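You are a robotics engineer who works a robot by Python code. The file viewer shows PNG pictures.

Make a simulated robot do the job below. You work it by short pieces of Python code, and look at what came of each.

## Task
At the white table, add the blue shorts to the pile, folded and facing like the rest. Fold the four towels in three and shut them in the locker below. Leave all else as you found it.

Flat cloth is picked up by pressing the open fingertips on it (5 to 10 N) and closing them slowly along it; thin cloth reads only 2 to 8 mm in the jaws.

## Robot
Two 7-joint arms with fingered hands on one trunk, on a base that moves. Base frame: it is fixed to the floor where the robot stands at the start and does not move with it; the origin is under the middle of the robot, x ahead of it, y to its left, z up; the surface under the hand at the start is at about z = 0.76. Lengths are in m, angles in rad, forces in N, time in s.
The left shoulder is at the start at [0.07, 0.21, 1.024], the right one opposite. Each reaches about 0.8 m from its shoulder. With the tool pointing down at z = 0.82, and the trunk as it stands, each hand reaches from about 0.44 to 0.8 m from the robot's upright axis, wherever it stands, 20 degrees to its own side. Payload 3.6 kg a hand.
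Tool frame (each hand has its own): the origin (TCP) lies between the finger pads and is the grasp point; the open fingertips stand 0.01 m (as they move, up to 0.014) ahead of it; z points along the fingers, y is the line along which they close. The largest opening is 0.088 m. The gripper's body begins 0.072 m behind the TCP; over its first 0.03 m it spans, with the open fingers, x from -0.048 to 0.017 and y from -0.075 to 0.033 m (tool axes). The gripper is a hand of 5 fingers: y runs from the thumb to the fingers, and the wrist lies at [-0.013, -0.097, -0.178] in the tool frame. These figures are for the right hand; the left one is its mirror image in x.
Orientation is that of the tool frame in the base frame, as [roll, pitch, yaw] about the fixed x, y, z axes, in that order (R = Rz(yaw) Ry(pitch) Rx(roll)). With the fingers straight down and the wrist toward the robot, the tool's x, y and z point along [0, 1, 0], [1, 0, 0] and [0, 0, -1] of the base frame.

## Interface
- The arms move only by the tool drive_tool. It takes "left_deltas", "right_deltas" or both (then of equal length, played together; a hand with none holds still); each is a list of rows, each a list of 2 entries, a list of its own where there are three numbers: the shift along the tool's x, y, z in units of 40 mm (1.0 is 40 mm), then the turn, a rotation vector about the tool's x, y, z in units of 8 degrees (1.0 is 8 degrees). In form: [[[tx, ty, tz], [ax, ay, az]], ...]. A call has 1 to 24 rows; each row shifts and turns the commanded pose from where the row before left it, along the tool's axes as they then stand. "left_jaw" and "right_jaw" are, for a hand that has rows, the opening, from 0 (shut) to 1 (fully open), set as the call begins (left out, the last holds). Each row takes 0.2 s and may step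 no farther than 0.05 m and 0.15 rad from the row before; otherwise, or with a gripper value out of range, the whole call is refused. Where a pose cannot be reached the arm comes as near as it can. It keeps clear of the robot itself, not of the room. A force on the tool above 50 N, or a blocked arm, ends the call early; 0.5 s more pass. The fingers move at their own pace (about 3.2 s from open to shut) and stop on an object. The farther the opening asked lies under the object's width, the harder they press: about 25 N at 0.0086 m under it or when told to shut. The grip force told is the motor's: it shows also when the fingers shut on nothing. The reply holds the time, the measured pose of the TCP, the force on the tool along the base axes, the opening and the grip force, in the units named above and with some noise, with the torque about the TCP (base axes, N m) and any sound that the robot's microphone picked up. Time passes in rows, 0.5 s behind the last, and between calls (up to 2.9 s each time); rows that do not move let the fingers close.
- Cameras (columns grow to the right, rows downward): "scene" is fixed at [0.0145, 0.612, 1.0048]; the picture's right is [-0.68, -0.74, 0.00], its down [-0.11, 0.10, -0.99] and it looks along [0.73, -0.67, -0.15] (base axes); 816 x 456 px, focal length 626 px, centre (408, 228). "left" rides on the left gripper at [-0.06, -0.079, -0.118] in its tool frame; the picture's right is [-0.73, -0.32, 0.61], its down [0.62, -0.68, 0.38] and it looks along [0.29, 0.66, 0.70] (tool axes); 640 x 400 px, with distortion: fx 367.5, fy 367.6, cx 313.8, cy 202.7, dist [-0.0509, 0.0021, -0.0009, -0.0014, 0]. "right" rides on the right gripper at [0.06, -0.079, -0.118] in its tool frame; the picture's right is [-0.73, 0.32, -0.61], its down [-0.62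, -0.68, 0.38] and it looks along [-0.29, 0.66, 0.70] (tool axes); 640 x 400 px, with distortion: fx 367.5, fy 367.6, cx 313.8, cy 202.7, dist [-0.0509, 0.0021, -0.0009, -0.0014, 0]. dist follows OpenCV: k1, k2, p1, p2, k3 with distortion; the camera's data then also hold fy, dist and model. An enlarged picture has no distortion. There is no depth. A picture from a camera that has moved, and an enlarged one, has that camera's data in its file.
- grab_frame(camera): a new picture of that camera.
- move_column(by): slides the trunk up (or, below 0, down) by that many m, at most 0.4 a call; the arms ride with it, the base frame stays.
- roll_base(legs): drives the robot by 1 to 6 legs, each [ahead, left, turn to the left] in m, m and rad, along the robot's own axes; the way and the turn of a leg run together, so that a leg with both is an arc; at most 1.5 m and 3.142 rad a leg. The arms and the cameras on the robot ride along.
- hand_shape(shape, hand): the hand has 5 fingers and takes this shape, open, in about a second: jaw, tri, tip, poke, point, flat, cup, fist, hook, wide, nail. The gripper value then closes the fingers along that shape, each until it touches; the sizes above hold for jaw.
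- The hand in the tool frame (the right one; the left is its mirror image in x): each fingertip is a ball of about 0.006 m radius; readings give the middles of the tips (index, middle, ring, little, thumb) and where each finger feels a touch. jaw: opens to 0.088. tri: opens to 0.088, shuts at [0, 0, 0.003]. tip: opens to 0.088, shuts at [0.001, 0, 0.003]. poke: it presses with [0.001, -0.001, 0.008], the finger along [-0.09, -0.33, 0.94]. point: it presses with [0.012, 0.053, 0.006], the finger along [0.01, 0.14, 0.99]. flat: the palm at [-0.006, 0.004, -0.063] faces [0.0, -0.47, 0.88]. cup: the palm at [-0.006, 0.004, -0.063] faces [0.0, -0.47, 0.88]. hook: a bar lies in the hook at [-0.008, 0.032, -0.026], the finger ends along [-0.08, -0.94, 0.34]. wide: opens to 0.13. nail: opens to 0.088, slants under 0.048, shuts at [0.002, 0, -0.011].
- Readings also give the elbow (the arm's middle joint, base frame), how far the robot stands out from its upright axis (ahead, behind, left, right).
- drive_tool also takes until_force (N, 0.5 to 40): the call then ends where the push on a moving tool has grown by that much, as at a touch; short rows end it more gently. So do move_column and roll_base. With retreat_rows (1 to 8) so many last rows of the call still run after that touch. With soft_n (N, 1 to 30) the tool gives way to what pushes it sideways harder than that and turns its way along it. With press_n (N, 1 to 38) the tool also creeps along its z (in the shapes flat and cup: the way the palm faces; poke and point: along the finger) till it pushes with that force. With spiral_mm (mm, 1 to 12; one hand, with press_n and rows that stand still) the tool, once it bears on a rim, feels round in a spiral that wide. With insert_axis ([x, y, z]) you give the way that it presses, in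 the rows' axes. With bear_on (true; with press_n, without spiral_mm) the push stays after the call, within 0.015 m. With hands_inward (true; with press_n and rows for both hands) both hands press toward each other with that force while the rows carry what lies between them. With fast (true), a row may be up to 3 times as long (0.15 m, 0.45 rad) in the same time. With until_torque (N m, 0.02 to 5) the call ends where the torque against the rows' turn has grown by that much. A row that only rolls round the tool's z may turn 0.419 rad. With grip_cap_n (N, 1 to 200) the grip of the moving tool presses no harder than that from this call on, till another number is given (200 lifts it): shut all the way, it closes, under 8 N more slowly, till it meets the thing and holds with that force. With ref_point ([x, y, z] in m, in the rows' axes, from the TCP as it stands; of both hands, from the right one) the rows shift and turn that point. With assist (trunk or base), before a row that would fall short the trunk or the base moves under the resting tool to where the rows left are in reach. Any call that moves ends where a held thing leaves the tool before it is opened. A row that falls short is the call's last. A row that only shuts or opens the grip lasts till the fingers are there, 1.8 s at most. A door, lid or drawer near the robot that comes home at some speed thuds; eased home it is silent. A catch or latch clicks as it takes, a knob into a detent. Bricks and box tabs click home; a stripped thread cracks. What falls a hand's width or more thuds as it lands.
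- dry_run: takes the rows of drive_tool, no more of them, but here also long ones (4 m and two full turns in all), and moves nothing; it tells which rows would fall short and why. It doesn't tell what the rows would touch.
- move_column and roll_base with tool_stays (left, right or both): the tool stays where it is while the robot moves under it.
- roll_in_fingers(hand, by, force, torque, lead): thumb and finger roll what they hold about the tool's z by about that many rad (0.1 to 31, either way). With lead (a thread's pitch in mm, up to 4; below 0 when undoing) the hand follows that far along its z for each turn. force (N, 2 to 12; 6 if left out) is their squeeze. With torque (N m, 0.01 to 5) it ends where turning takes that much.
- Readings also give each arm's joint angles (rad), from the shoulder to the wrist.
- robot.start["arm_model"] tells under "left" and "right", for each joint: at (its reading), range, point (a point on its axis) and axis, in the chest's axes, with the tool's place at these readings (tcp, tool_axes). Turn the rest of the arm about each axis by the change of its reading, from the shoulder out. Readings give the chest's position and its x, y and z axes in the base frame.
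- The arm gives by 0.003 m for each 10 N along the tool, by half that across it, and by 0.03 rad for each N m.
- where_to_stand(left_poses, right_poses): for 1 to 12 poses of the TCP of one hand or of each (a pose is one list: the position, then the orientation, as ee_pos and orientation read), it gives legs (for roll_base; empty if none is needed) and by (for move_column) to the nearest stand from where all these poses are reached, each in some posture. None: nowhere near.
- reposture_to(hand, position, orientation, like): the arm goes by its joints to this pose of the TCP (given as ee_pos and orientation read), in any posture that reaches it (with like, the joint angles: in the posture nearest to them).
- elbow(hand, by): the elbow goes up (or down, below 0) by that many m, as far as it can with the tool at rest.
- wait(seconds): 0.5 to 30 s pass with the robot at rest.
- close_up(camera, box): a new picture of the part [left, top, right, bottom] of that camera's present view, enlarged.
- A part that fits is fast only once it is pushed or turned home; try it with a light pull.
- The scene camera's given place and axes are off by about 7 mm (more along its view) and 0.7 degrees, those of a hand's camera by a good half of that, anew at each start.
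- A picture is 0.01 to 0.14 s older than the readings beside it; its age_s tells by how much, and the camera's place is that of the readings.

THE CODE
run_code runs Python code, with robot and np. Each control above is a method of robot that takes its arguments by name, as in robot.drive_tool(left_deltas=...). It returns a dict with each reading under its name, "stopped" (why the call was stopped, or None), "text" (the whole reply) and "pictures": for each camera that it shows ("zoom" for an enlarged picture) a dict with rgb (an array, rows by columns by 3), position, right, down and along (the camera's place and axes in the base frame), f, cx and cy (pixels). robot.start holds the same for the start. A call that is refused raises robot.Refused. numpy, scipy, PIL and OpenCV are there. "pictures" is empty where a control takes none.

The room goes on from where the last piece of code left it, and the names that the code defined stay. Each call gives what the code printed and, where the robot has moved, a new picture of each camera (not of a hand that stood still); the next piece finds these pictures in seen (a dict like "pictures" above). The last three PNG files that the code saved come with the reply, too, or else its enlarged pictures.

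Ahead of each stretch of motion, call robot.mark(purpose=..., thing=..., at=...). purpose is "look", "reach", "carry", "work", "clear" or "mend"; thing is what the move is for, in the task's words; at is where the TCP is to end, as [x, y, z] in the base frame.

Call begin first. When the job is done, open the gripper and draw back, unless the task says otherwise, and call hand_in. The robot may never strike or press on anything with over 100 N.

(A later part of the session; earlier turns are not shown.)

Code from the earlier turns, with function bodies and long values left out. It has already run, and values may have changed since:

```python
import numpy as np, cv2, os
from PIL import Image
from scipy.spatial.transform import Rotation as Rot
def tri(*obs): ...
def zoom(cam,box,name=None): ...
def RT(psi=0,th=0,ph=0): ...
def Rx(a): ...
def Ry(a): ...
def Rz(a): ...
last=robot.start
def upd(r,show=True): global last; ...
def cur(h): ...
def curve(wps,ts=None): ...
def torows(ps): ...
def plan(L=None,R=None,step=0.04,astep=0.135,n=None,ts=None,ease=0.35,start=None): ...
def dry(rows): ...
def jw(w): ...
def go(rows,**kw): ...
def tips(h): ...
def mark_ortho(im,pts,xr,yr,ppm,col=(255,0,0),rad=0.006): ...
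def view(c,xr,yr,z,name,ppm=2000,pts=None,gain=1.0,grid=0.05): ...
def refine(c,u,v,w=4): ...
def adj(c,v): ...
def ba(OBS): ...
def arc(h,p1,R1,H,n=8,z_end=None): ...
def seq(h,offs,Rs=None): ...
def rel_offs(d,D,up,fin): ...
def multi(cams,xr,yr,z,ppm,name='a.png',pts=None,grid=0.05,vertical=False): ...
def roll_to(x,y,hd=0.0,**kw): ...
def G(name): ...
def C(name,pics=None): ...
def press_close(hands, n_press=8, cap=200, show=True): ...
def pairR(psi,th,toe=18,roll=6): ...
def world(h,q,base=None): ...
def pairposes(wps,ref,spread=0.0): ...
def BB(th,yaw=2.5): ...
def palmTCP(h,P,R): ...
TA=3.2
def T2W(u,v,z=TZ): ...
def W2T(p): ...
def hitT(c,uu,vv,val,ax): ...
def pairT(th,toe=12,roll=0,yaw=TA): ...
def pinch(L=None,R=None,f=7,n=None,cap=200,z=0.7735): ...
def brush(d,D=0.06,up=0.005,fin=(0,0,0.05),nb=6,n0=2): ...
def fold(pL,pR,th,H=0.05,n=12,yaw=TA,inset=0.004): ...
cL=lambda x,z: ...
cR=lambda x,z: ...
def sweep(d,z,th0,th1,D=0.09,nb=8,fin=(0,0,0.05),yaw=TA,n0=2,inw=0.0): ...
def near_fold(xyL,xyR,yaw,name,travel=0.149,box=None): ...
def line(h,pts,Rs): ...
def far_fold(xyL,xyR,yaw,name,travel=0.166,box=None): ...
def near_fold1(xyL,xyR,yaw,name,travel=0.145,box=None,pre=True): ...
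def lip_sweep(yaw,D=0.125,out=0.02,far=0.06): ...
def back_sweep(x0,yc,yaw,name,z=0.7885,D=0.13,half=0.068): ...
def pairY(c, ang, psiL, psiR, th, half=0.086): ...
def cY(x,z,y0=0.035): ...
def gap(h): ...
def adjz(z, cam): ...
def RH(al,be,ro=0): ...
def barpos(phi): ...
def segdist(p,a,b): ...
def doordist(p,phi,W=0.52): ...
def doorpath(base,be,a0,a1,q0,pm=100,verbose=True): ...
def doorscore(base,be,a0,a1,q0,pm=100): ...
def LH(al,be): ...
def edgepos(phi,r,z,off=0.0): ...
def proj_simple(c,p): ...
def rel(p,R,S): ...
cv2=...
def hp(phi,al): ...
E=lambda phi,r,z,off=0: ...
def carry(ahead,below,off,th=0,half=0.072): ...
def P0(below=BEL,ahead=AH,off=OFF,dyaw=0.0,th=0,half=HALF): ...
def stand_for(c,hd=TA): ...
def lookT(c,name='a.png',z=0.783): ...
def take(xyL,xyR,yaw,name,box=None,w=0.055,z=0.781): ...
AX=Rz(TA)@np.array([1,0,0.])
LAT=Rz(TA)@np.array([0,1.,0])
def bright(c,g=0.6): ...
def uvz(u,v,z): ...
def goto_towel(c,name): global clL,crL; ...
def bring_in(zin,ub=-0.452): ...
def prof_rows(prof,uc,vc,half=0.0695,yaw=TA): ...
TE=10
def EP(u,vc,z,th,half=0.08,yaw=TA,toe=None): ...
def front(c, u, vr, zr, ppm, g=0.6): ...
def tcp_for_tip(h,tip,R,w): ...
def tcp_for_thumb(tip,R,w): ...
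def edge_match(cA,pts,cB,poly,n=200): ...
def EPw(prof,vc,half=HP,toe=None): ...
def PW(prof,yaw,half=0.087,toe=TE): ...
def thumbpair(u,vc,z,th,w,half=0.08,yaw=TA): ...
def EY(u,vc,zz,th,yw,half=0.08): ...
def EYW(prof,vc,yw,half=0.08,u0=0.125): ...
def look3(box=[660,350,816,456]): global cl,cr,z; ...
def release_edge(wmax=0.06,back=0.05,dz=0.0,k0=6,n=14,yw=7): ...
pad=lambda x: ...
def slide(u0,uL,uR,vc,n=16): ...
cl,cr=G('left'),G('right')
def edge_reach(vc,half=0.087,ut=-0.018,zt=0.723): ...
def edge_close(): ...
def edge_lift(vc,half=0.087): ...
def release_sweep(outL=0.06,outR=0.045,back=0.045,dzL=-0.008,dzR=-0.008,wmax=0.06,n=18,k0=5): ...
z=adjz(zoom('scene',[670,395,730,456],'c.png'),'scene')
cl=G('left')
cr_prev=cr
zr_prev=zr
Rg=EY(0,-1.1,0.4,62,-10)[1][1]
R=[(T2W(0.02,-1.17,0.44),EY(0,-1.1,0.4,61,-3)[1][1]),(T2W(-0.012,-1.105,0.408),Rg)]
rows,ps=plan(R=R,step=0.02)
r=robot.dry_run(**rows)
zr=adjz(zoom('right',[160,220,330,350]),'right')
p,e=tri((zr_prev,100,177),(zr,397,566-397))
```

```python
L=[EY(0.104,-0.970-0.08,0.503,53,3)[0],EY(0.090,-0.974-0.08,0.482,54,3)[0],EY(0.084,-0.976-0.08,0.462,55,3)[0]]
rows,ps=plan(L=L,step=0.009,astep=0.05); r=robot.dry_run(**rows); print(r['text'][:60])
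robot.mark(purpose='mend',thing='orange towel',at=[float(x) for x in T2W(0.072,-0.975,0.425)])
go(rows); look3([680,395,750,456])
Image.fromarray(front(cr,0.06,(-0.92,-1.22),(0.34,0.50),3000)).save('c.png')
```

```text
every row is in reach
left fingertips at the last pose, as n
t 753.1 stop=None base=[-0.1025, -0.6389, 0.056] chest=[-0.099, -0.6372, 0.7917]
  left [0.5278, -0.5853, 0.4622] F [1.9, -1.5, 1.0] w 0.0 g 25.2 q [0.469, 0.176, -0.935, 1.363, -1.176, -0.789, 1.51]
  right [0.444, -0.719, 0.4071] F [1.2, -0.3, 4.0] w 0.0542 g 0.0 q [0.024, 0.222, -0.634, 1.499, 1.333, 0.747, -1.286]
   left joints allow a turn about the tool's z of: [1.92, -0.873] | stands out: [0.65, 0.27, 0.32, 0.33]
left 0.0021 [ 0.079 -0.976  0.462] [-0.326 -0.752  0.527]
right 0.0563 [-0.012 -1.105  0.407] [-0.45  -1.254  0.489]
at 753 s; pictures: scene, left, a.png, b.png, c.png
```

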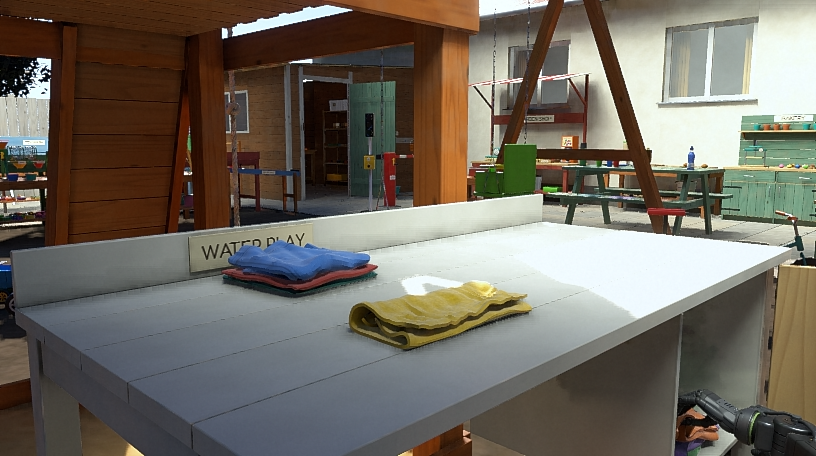

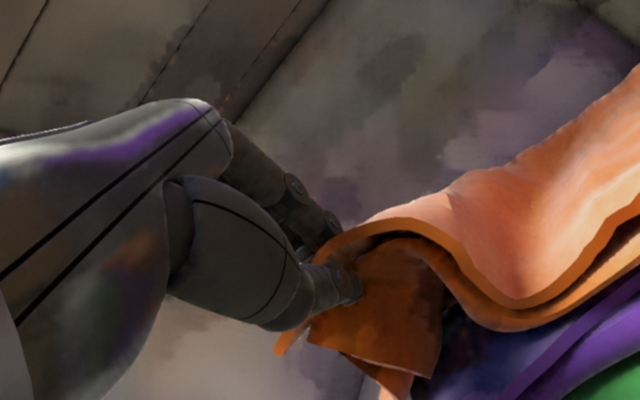

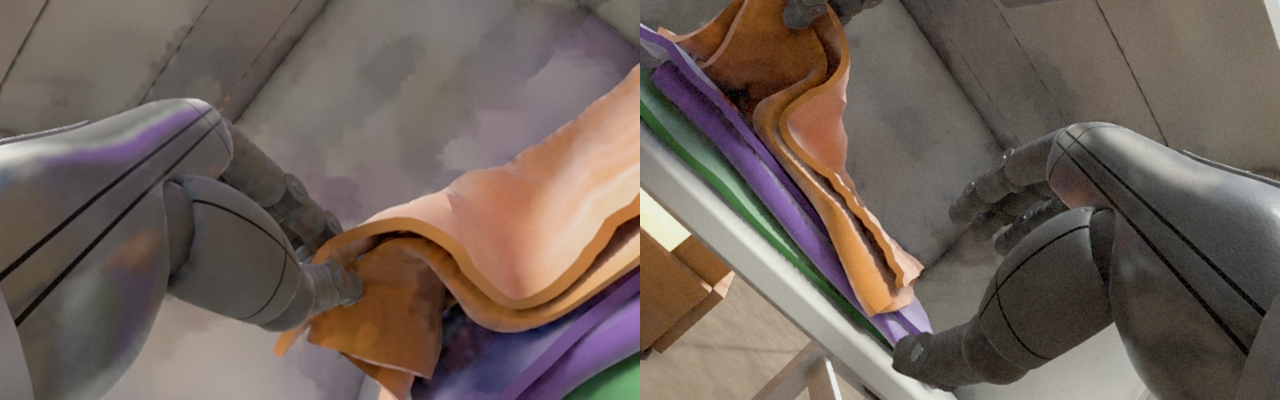

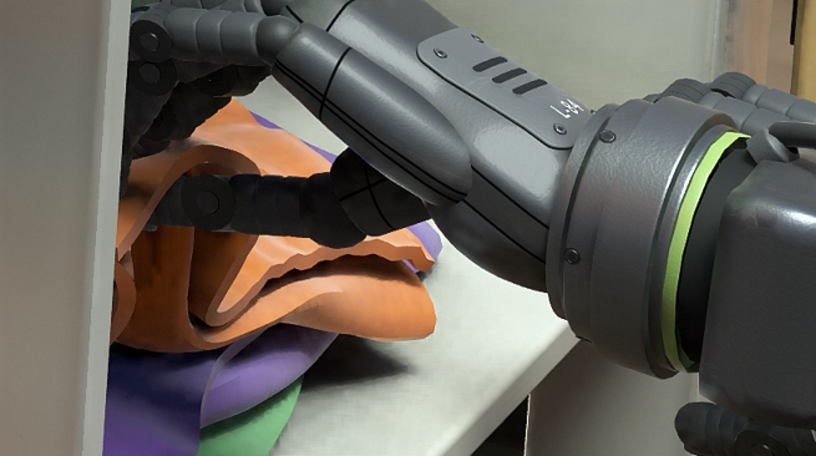

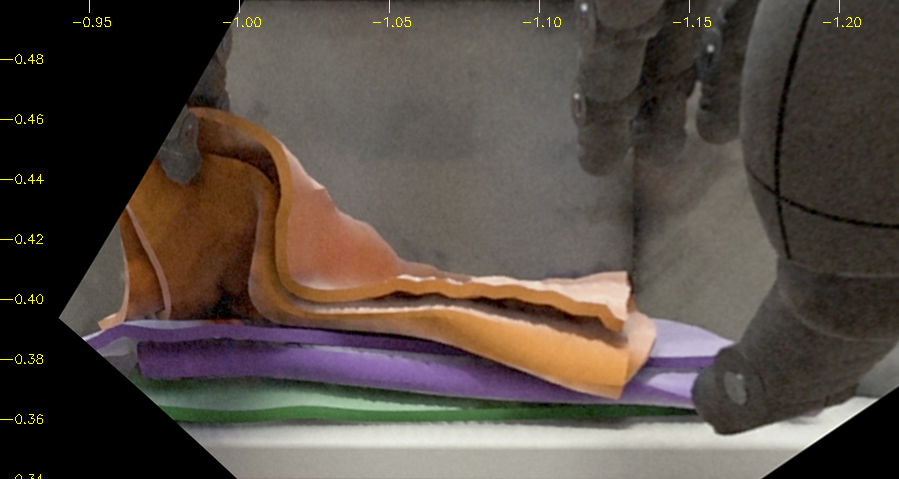

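```python
L=[EY(0.072,-0.970-0.08,0.482,56,3)[0],EY(0.045,-0.964-0.08,0.503,58,3)[0]]
rows,ps=plan(L=L,step=0.009,astep=0.05); r=robot.dry_run(**rows); print(r['text'][:60])
go(rows); look3([680,395,750,456])
Image.fromarray(front(cr,0.045,(-0.92,-1.22),(0.34,0.52),3000)).save('c.png')
```

```text
every row is in reach
left fingertips at the last pose, as n
t 755.0 stop=None base=[-0.1025, -0.6389, 0.056] chest=[-0.0991, -0.6371, 0.7922]
  left [0.489, -0.575, 0.5026] F [2.7, -1.6, 1.0] w 0.0 g 25.0 q [0.393, 0.281, -0.935, 1.639, -1.131, -0.857, 1.388]
  right [0.444, -0.7189, 0.4072] F [0.9, -0.2, 4.1] w 0.0542 g 0.1 q [0.026, 0.222, -0.634, 1.497, 1.332, 0.747, -1.285]
   left joints allow a turn about the tool's z of: [2.269, -0.873] | stands out: [0.61, 0.27, 0.34, 0.33]
left 0.0021 [ 0.041 -0.964  0.503] [-0.35  -0.721  0.521]
right 0.0563 [-0.012 -1.105  0.407] [-0.45  -1.254  0.49 ]
at 756 s; pictures: scene, left, a.png, b.png, c.png
```

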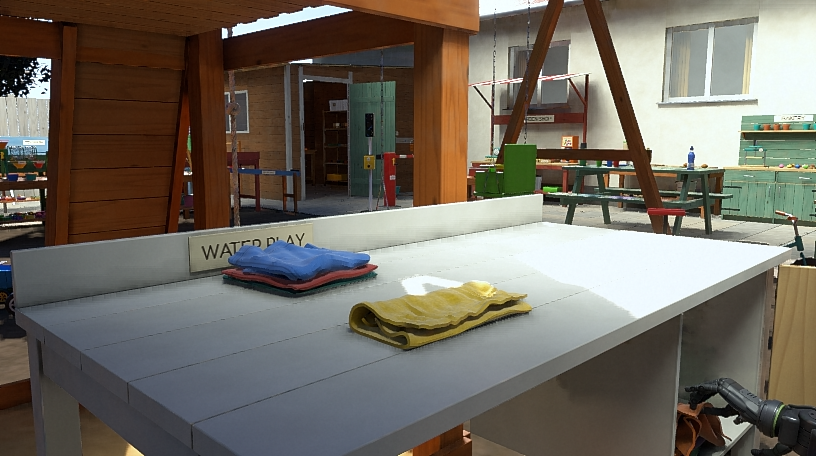

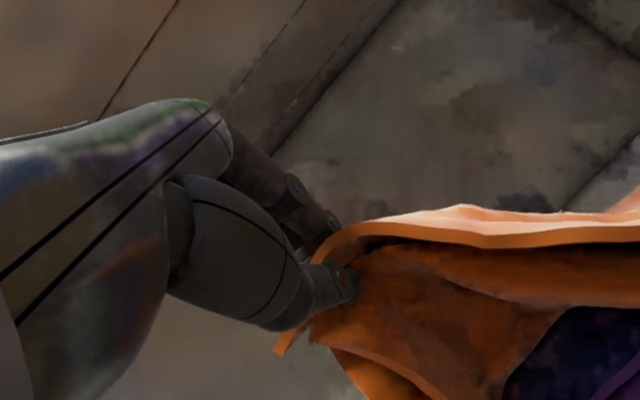

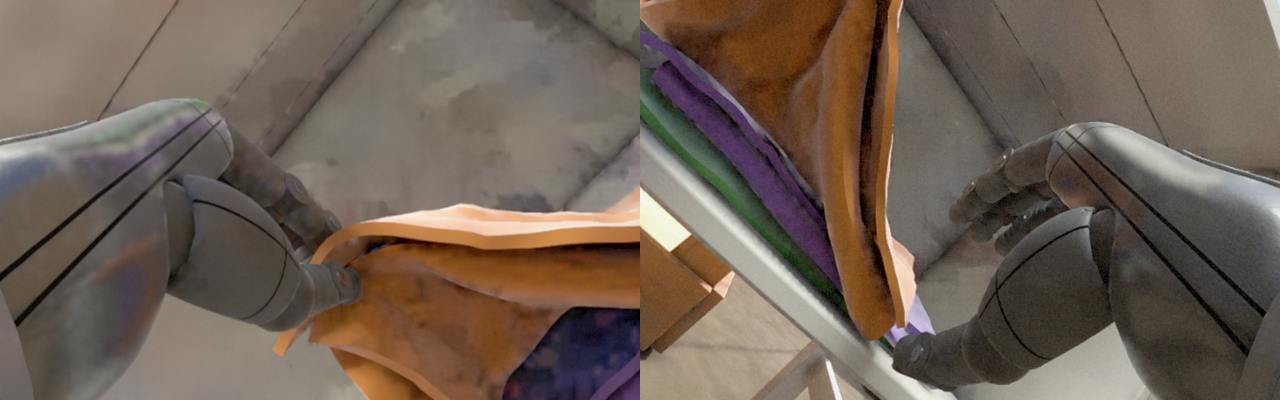

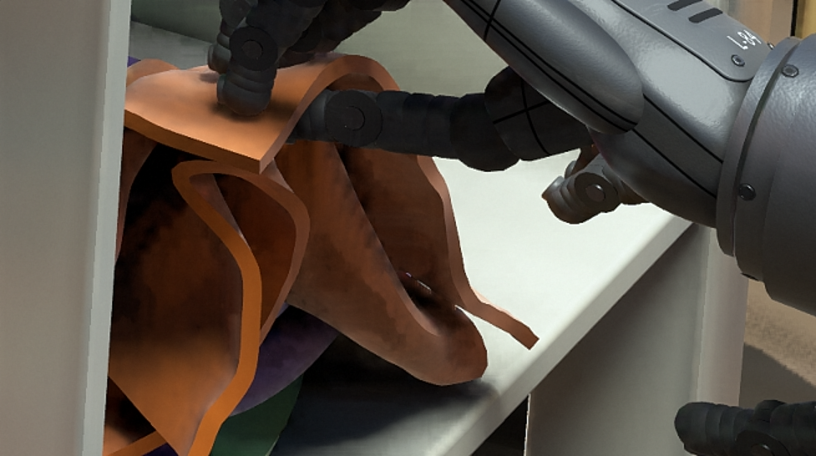

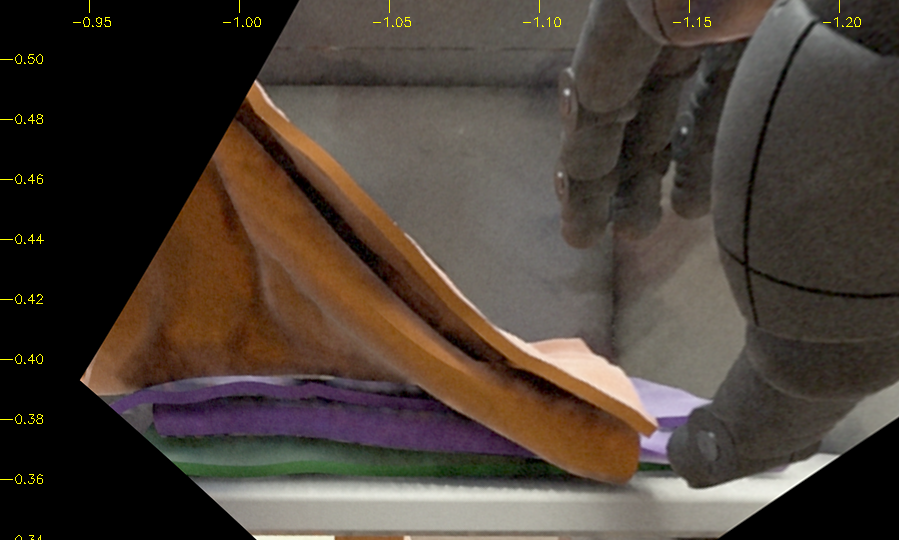

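```python
p,e=tri((z,535,343),(cr,263,326)); print('flap corner',W2T(p).round(3),np.round(e,4))
p,e=tri((z,472,383),(cr,232,340)); print('fold corner',W2T(p).round(3),np.round(e,4))
# scene bias from the right thumb tip and index tip
def px(c,P):
    d=np.array(P)-c['position']; return np.array([c['cx']+c['f']*(d@c['right'])/(d@c['along']),c['cy']+c.get('fy',c['f'])*(d@c['down'])/(d@c['along'])])
print('thumbR',px(z,tips('right')[4]).round(),'indexR',px(z,tips('right')[0]).round(),'thumbL',px(z,tips('left')[4]).round(),'ringL',px(z,tips('left')[2]).round())
print('floor edge',[px(z,T2W(0.033,v,0.36)).round().tolist() for v in (-1.08,-1.12,-1.2)])
for u in (0.01,0.02,0.03,0.04):
    print(u,[ (hitT(cr,a,b,u,0).round(3).tolist(),px(z,T2W(*hitT(cr,a,b,u,0))).round().tolist()) for a,b in [(200,290),(186,230),(183,170)]])
zr=adjz(zoom('right',[140,160,380,380]),'right'); Image.fromarray(bright(zr,0.5)['rgb']).save('a.png')
```

```text
flap corner [ 0.025 -1.126  0.376] [0.002 0.002]
fold corner [ 0.041 -1.127  0.359] [0.003 0.003]
thumbR [719. 423.] indexR [587. 193.] thumbL [300. 105.] ringL [258.  78.]
floor edge [[447.0, 437.0], [496.0, 387.0], [589.0, 292.0]]
0.01 [([0.01, -1.086, 0.371], [547.0, 421.0]), ([0.01, -1.064, 0.384], [523.0, 406.0]), ([0.01, -1.045, 0.399], [503.0, 376.0])]
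0.02 [([0.02, -1.089, 0.37], [512.0, 407.0]), ([0.02, -1.065, 0.384], [486.0, 391.0]), ([0.02, -1.045, 0.4], [464.0, 359.0])]
0.03 [([0.03, -1.093, 0.369], [477.0, 393.0]), ([0.03, -1.067, 0.384], [449.0, 376.0]), ([0.03, -1.046, 0.401], [426.0, 343.0])]
0.04 [([0.04, -1.096, 0.368], [442.0, 380.0]), ([0.04, -1.069, 0.384], [412.0, 361.0]), ([0.04, -1.046, 0.402], [388.0, 326.0])]
at 756 s; pictures: a.png
```

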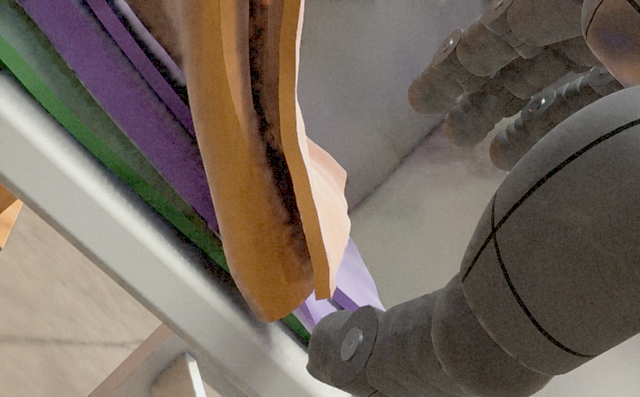

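```python
Rg=Rz(TA-5)@Ry(-72)@Rx(8)@RT(TE); print((Rz(-TA)@Rg).round(2))
wv=0.07; o=np.array([0,-(wv/2+0.006),0.003])
pts=[(-0.012,-1.078,0.371),(0.015,-1.069,0.3705),(0.040,-1.067,0.371)]
R=[(T2W(*t)-Rg@o,Rg) for t in pts]
rows,ps=plan(R=R,step=0.011,astep=0.06); r=robot.dry_run(**rows); print(len(ps['right']),r['text'][:300])
```

```text
[[-0.1   0.3   0.95]
 [ 0.99  0.15  0.06]
 [-0.12  0.94 -0.31]]
19 every row is in reach
right fingertips at the last pose, as now bent (base frame): [[0.514, -0.661, 0.441], [0.516, -0.675, 0.442], [0.517, -0.689, 0.446], [0.509, -0.703, 0.452], [0.496, -0.677, 0.378]]
at 756 s; pictures: scene
```

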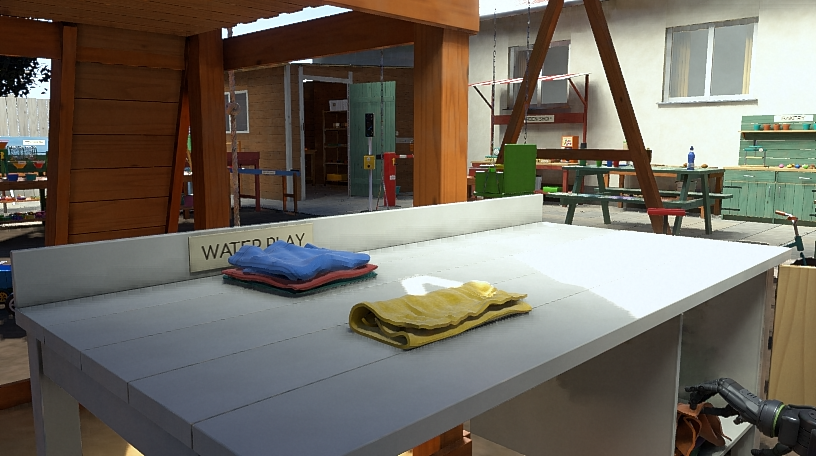

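```python
Rg=Rz(TA+2)@Ry(-72)@RT(-7); print((Rz(-TA)@Rg).round(2))
R=[(T2W(*t)-Rg@o,Rg) for t in pts]
rows,ps=plan(R=R,step=0.012,astep=0.08); r=robot.dry_run(**rows); print(len(ps['right']),r['text'][:60])
print(np.array([W2T(p+r_@o) for p,r_ in ps['right']]).round(3)[::2])
if 'every row' in r['text']:
    robot.mark(purpose='mend',thing='orange towel',at=[float(x) for x in R[-1][0]])
    go(rows,right_jaw=jw(wv)); look3([680,395,750,456])
    print(np.array([W2T(t) for t in tips('right')]).round(3).tolist())
    zr=adjz(zoom('right',[130,180,450,400]),'right'); Image.fromarray(bright(zr,0.5)['rgb']).save('c.png')
```

```text
[[ 0.    0.31  0.95]
 [ 0.99 -0.11  0.03]
 [ 0.12  0.94 -0.31]]
19 every row is in reach
right fingertips at the last pose, as 
[[-0.029 -1.109  0.37 ]
 [-0.028 -1.107  0.371]
 [-0.026 -1.103  0.371]
 [-0.024 -1.098  0.371]
 [-0.02  -1.092  0.371]
 [-0.016 -1.085  0.371]
 [-0.011 -1.077  0.371]
 [ 0.008 -1.07   0.371]
 [ 0.026 -1.068  0.371]
 [ 0.04  -1.067  0.371]]
t 759.6 stop=None base=[-0.1025, -0.6389, 0.056] chest=[-0.0988, -0.637, 0.7922]
  left [0.489, -0.5752, 0.5026] F [2.8, -1.9, 1.0] w 0.0 g 25.2 q [0.393, 0.281, -0.937, 1.639, -1.133, -0.857, 1.388]
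  right [0.5037, -0.6821, 0.4101] F [0.3, -0.5, 5.0] w 0.0697 g 0.1 q [0.305, 0.126, -0.777, 1.042, 1.119, 0.951, -0.653]
   right joints allow a turn about the tool's z of: [0.873, -3.665] | stands out: [0.62, 0.27, 0.34, 0.31]
left 0.0021 [ 0.041 -0.964  0.503] [-0.35  -0.721  0.521]
right 0.0714 [ 0.05  -1.072  0.41 ] [-0.369 -1.221  0.506]
[[0.066, -1.072, 0.449], [0.065, -1.085, 0.447], [0.064, -1.099, 0.446], [0.051, -1.113, 0.447], [0.04, -1.067, 0.37]]
at 760 s; pictures: scene, right, a.png, b.png, c.png
```

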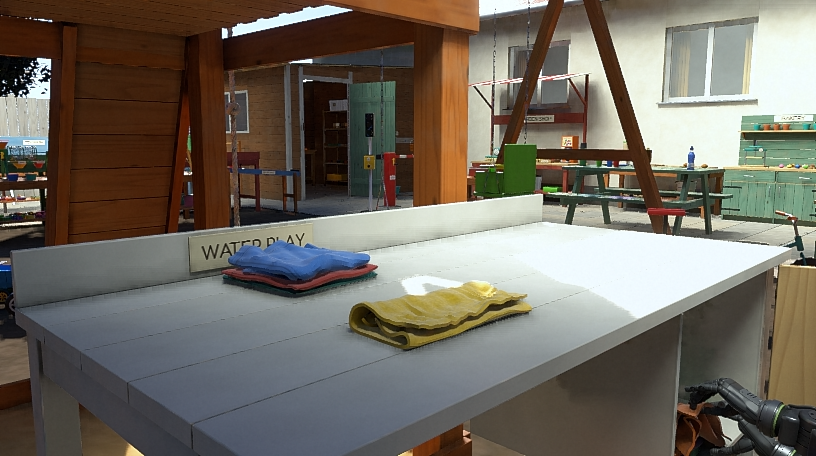

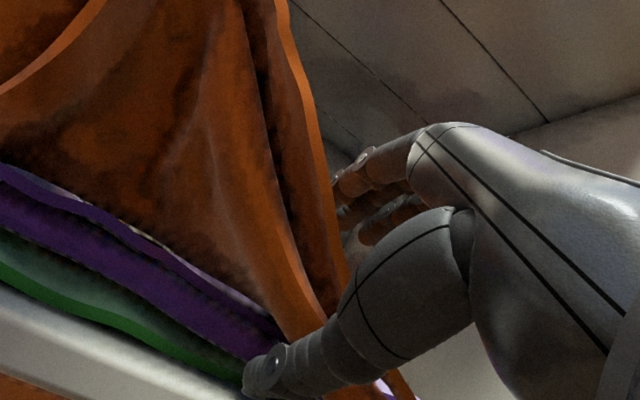

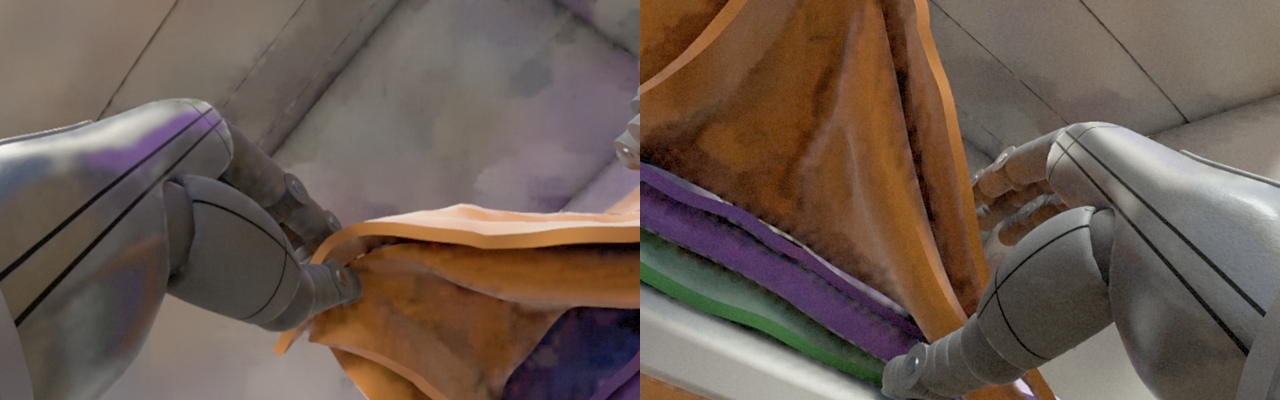

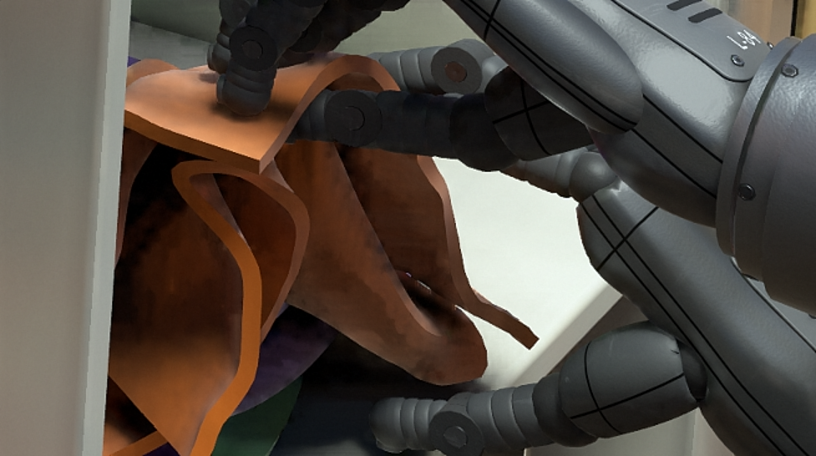

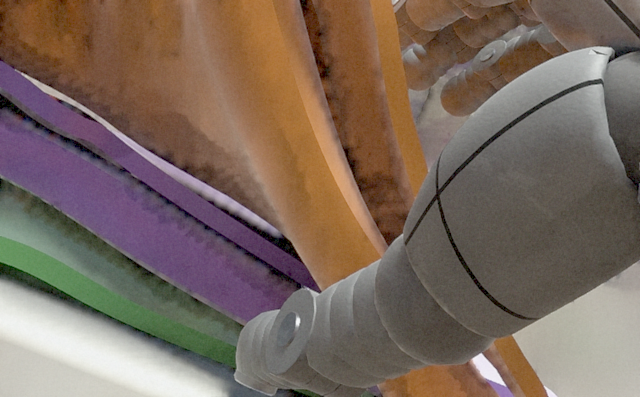

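```python
p,R=cur('right'); ps=[(p,R)]
for k in range(1,15):
    s=np.clip(k/4,0,1); s2=np.clip((k-3)/6,0,1); ps.append((p-LAT*0.009*s+AX*(0.003*s-0.002*s2)+np.array([0,0,-0.003*s2]),R))
go(dict(right_deltas=torows(ps)),right_jaw=0); look3([680,395,750,456])
print(np.array([W2T(t) for t in tips('right')]).round(3).tolist())
zr=adjz(zoom('right',[130,160,450,380]),'right'); Image.fromarray(bright(zr,0.5)['rgb']).save('c.png')
```

```text
t 762.9 stop=None base=[-0.1025, -0.6389, 0.056] chest=[-0.0988, -0.637, 0.7922]
  left [0.489, -0.5752, 0.5025] F [2.5, -2.0, 0.3] w 0.0 g 24.9 q [0.393, 0.281, -0.937, 1.639, -1.133, -0.857, 1.388]
  right [0.5045, -0.6911, 0.4075] F [0.2, -0.1, 5.0] w 0.0 g 24.9 q [0.304, 0.141, -0.773, 1.04, 1.115, 0.951, -0.634]
   left_mean force: [2.78, -1.86, 0.68] | right_mean force: [0.21, -0.22, 4.52] | right joints allow a turn about the tool's z of: [0.873, -3.665] | stands out: [0.62, 0.27, 0.34, 0.31]
left 0.0021 [ 0.041 -0.964  0.502] [-0.35  -0.721  0.521]
right 0.005 [ 0.05  -1.081  0.408] [-0.369 -1.226  0.506]
[[0.055, -1.075, 0.41], [0.056, -1.088, 0.409], [0.05, -1.103, 0.404], [0.041, -1.116, 0.406], [0.05, -1.078, 0.394]]
at 763 s; pictures: scene, right, a.png, b.png, c.png
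```

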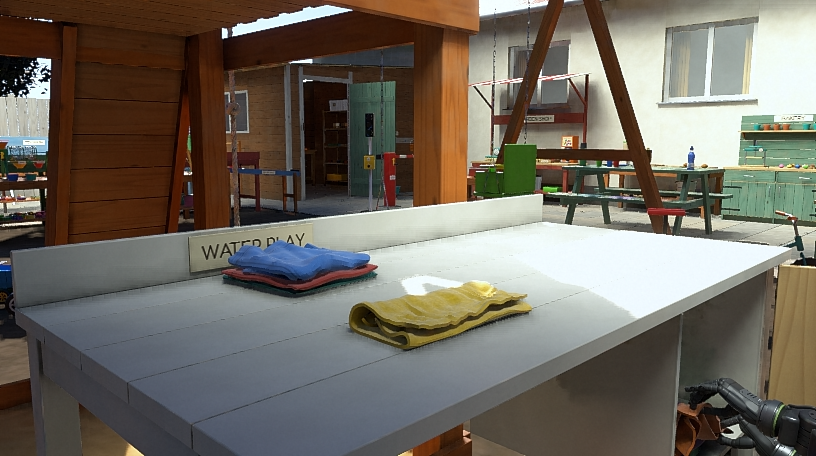

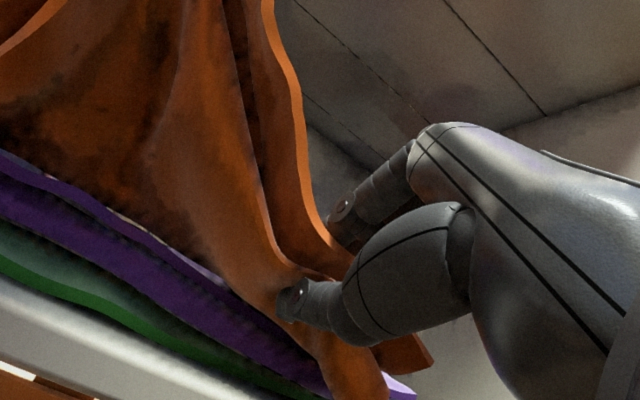

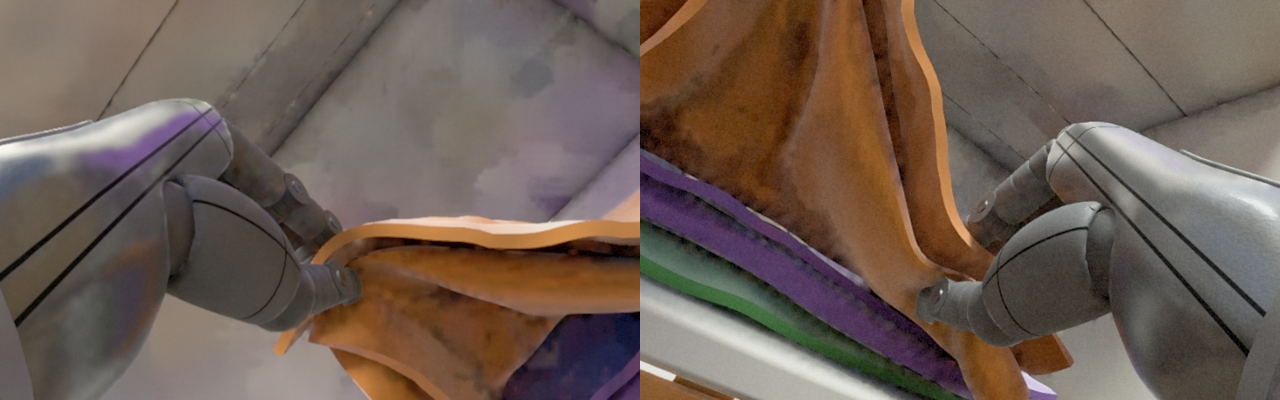

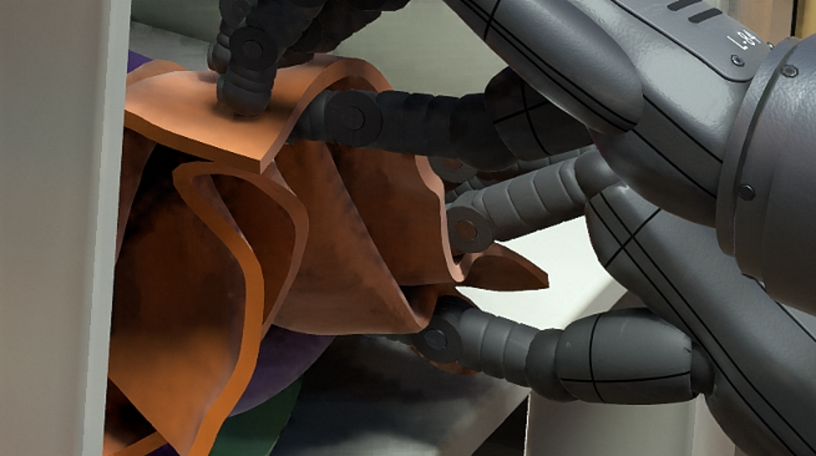

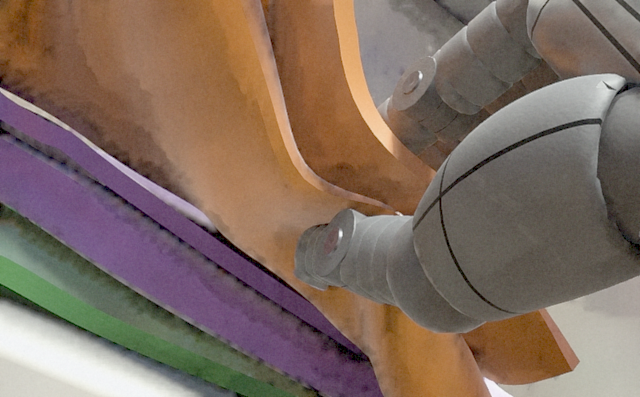

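```python
A,B=pairT(58,TE,0,TA+2)
pl,Rl=cur('left'); pr,Rr=cur('right')
from scipy.spatial.transform import Slerp
sl=lambda R0,R1,t: Slerp([0,1],Rot.from_matrix([R0,R1]))(t).as_matrix()
L=[(T2W(0.043,-0.967,0.508),sl(Rl,A,0.3)),(T2W(0.047,-0.976,0.53),sl(Rl,A,0.7)),(T2W(0.05,-0.985,0.55),A)]
R=[(T2W(0.05,-1.104,0.452),sl(Rr,B,0.3)),(T2W(0.055,-1.125,0.508),sl(Rr,B,0.7)),(T2W(0.06,-1.138,0.55),B)]
rows,ps=plan(L=L,R=R,n=16,ts=[0,0.33,0.7,1]); r=robot.dry_run(**rows); print(r['text'][:200])
print([round(float(np.linalg.norm(a[0]-b[0])),3) for a,b in zip(ps['left'],ps['right'])])
if 'every row' in r['text']:
    go(rows); look3([670,340,816,456])
```

```text
every row is in reach
left fingertips at the last pose, as now bent (base frame): [[0.504, -0.601, 0.551], [0.507, -0.589, 0.553], [0.498, -0.572, 0.553], [0.507, -0.564, 0.588], [0.496, -0.595, 0.541
[0.151, 0.15, 0.149, 0.149, 0.148, 0.148, 0.148, 0.149, 0.149, 0.15, 0.15, 0.151, 0.152, 0.152, 0.153, 0.153, 0.153]
t 766.7 stop=None base=[-0.1025, -0.6389, 0.056] chest=[-0.0987, -0.6374, 0.7922]
  left [0.4989, -0.5952, 0.5503] F [1.8, -1.7, 1.0] w 0.0 g 24.7 q [0.464, 0.239, -0.929, 1.707, -0.983, -0.899, 1.21]
  right [0.5173, -0.7482, 0.5497] F [0.4, 0.9, 3.8] w 0.0 g 25.0 q [0.274, 0.497, -0.581, 1.833, 2.316, 0.51, -1.967]
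   left joints allow a turn about the tool's z of: [4.363, -0.873] | right joints allow a turn about the tool's z of: [1.047, -1.92] | stands out: [0.63, 0.27, 0.33, 0.42]
left 0.0021 [ 0.05  -0.985  0.55 ] [-0.329 -0.733  0.529]
right 0.0035 [ 0.06  -1.138  0.55 ] [-0.382 -1.336  0.532]
at 767 s; pictures: scene, right, left, a.png, b.png
```

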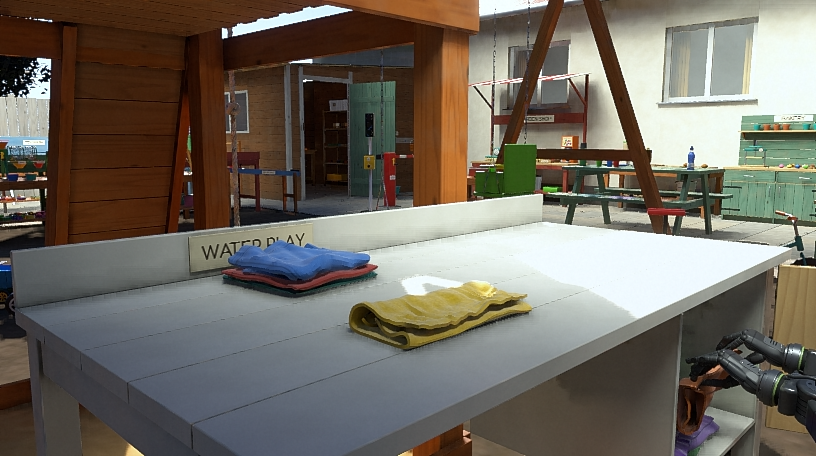

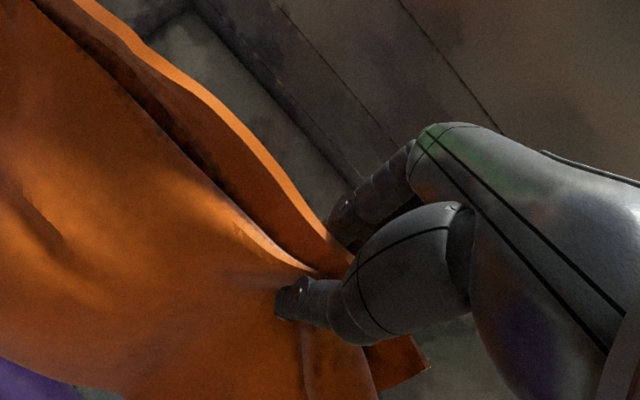

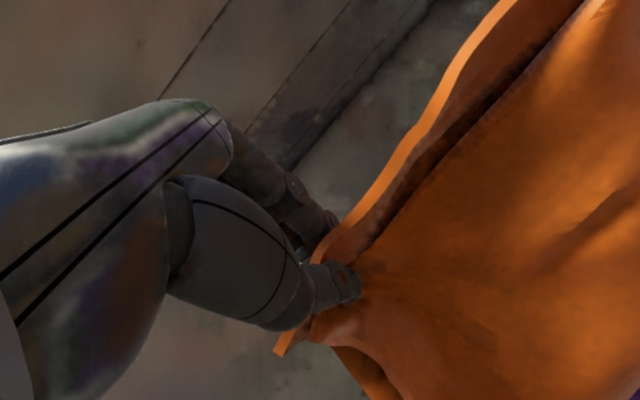

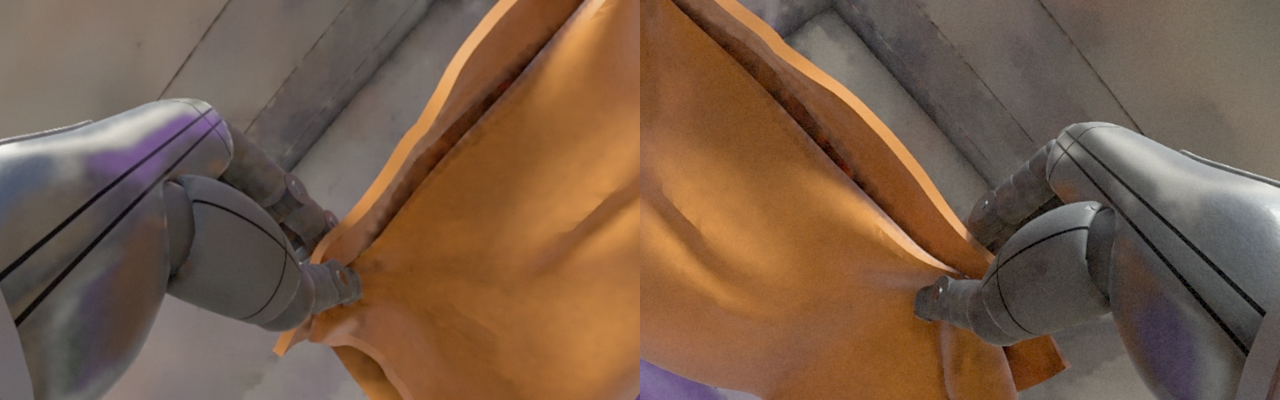

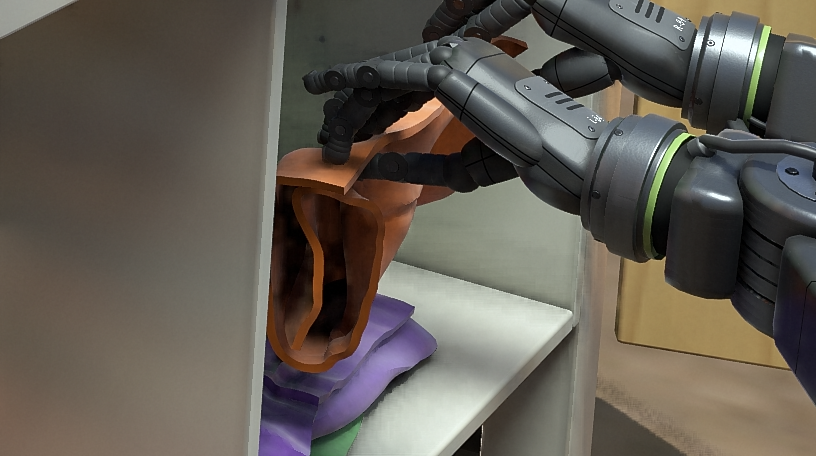

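```python
im=bright(cl,0.5)['rgb'].copy()
for (a,b),col in zip([(372,200),(384,225),(378,290),(345,192),(310,370)],[(255,0,0),(0,255,0),(0,0,255),(255,255,0),(0,255,255)]):
    for v in np.arange(-0.93,-1.001,-0.01):
        P=T2W(*(hitT(z,a,b,v,1)-[0.006,0,0])); q=px(cl,P)
        cv2.circle(im,(int(q[0]),int(q[1])),2 if abs(v+0.96)>1e-4 else 4,col,-1)
    print((a,b),hitT(z,a,b,-0.96,1).round(3))
Image.fromarray(cv2.resize(im[230:400,240:520],None,fx=3,fy=3)).save('a.png')
print([hitT(cr,a,b,zz,2).round(3).tolist() for a,b in [(10,358),(60,382),(110,394)] for zz in (0.45,0.44)])
z2=adjz(zoom('scene',[670,360,740,450],'b.png'),'scene')
```

```text
(372, 200) [ 0.036 -0.96   0.531]
(384, 225) [ 0.029 -0.96   0.52 ]
(378, 290) [ 0.03  -0.96   0.487]
(345, 192) [ 0.048 -0.96   0.531]
(310, 370) [ 0.059 -0.96   0.436]
[[0.068, -1.085, 0.45], [0.086, -1.083, 0.44], [0.078, -1.104, 0.45], [0.097, -1.104, 0.44], [0.097, -1.124, 0.45], [0.119, -1.127, 0.44]]
at 768 s; pictures: a.png, b.png
```

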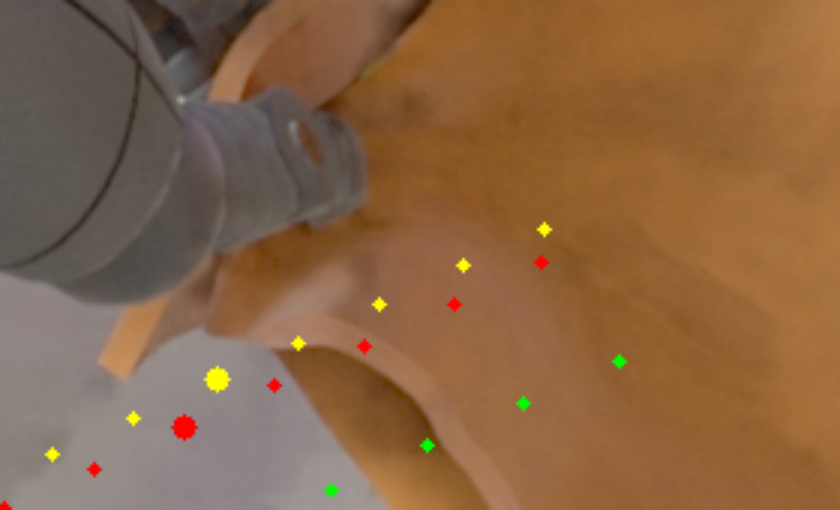

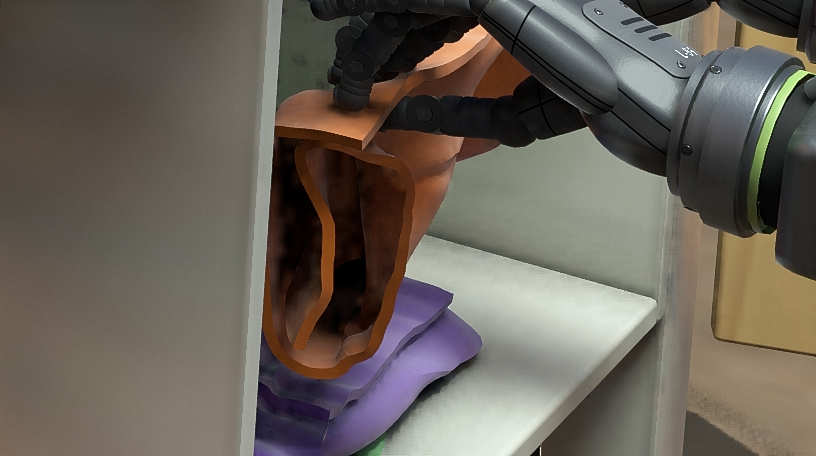

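```python
upd(robot.elbow(hand='right',by=-0.025),False); print(W2T(last['right_elbow']).round(3),last['stands out'])
def OW(prof):
    L=[];R=[]
    for u,zz,th,dv in prof:
        A,_=pairT(th,TE+2,0,TA+2); _,B=pairT(th,TE+6,0,TA-2)
        L.append((T2W(u-0.006,-0.984+dv,zz),A)); R.append((T2W(u+0.006,-1.137+dv,zz),B))
    return dict(L=L,R=R)
rows,ps=plan(**OW([(0.11,0.552,58,0.008),(0.155,0.54,58,0.016),(0.152,0.515,59,0.016),(0.122,0.499,60,0.011)]),step=0.015); r=robot.dry_run(**rows); print(r['text'][:200])
if 'every row' in r['text'] and W2T(last['right_elbow'])[1]>-1.32:
    go(rows); look3([670,340,816,456])
```

```text
[-0.4   -1.296  0.509] [0.63, 0.27, 0.33, 0.37]
every row is in reach
left fingertips at the last pose, as now bent (base frame): [[0.569, -0.587, 0.499], [0.572, -0.574, 0.502], [0.564, -0.558, 0.502], [0.572, -0.551, 0.537], [0.562, -0.58, 0.489]
t 773.2 stop=None base=[-0.1025, -0.6389, 0.056] chest=[-0.0984, -0.6371, 0.7923]
  left [0.5642, -0.5804, 0.4985] F [2.3, -1.5, 0.9] w 0.0 g 24.9 q [0.559, 0.169, -0.911, 1.293, -1.243, -0.702, 1.566]
  right [0.5842, -0.7316, 0.4987] F [0.8, -0.4, 3.8] w 0.0 g 25.0 q [0.302, 0.021, -0.176, 1.393, 2.054, 0.038, -2.227]
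   left joints allow a turn about the tool's z of: [1.92, -1.047] | right joints allow a turn about the tool's z of: [0.0, -4.712] | stands out: [0.69, 0.27, 0.32, 0.27]
left 0.0035 [ 0.116 -0.973  0.498] [-0.304 -0.754  0.542]
right 0.0035 [ 0.128 -1.125  0.499] [-0.363 -1.205  0.508]
at 773 s; pictures: scene, right, left, a.png, b.png
```

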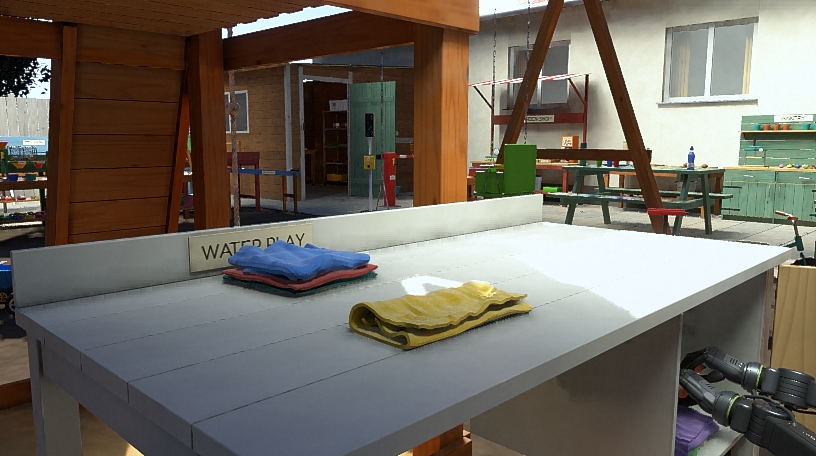

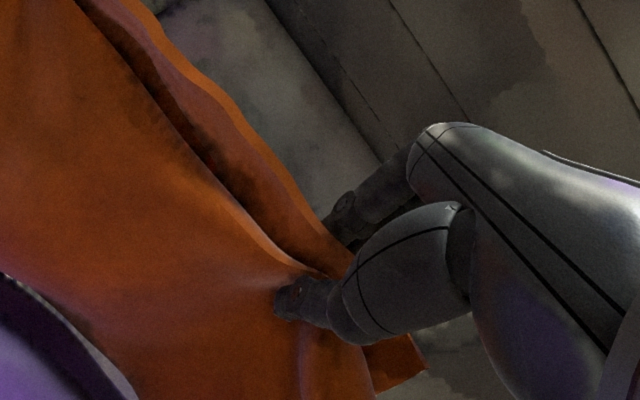

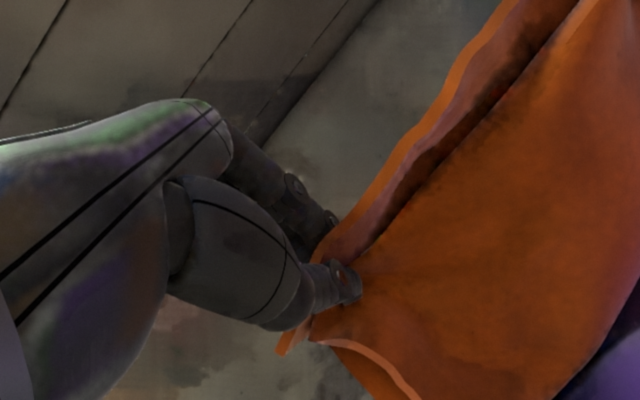

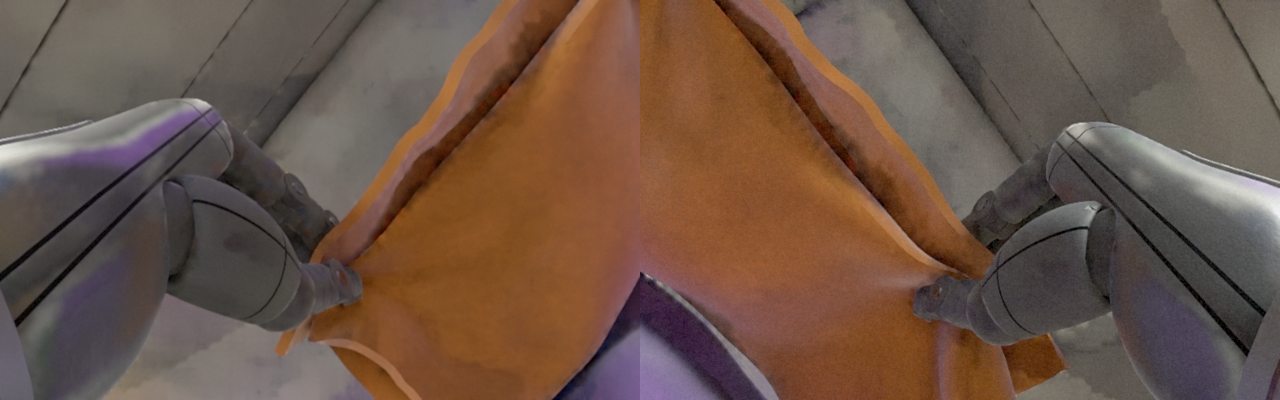

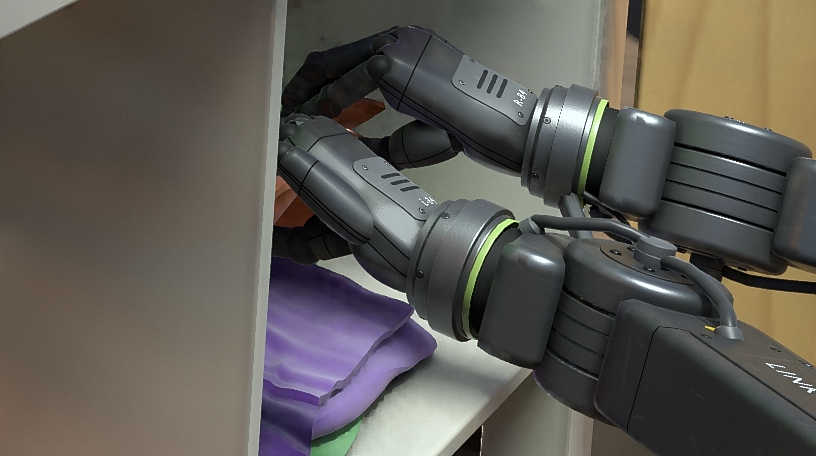

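```python
rows,ps=plan(**OW([(0.094,0.477,59,0.004),(0.077,0.452,58,-0.002),(0.072,0.432,57,-0.004)]),step=0.011); r=robot.dry_run(**rows); print(r['text'][:200])
if 'every row' in r['text']:
    go(rows); look3([670,370,780,456])
    Image.fromarray(np.vstack([front(cl,0.07,(-0.92,-1.24),(0.35,0.47),3000),front(cr,0.07,(-0.92,-1.24),(0.35,0.47),3000)])).save('c.png')
```

```text
every row is in reach
left fingertips at the last pose, as now bent (base frame): [[0.521, -0.604, 0.433], [0.523, -0.591, 0.435], [0.515, -0.575, 0.435], [0.525, -0.568, 0.47], [0.512, -0.597, 0.423]
t 776.1 stop=None base=[-0.1025, -0.6389, 0.056] chest=[-0.0988, -0.6371, 0.792]
  left [0.5145, -0.5979, 0.4327] F [2.3, -1.8, 1.7] w 0.0 g 25.0 q [0.45, 0.162, -0.993, 1.271, -1.351, -0.787, 1.676]
  right [0.5356, -0.7503, 0.4315] F [0.0, 0.4, 3.8] w 0.0 g 25.2 q [0.131, -0.079, -0.005, 1.403, 2.194, -0.145, -2.505]
   left joints allow a turn about the tool's z of: [2.094, -0.698] | right joints allow a turn about the tool's z of: [0.0, -1.92] | stands out: [0.64, 0.27, 0.31, 0.27]
left 0.0035 [ 0.065 -0.988  0.433] [-0.333 -0.758  0.523]
right 0.0033 [ 0.078 -1.141  0.432] [-0.413 -1.18   0.493]
at 776 s; pictures: scene, right, left, a.png, b.png, c.png
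```

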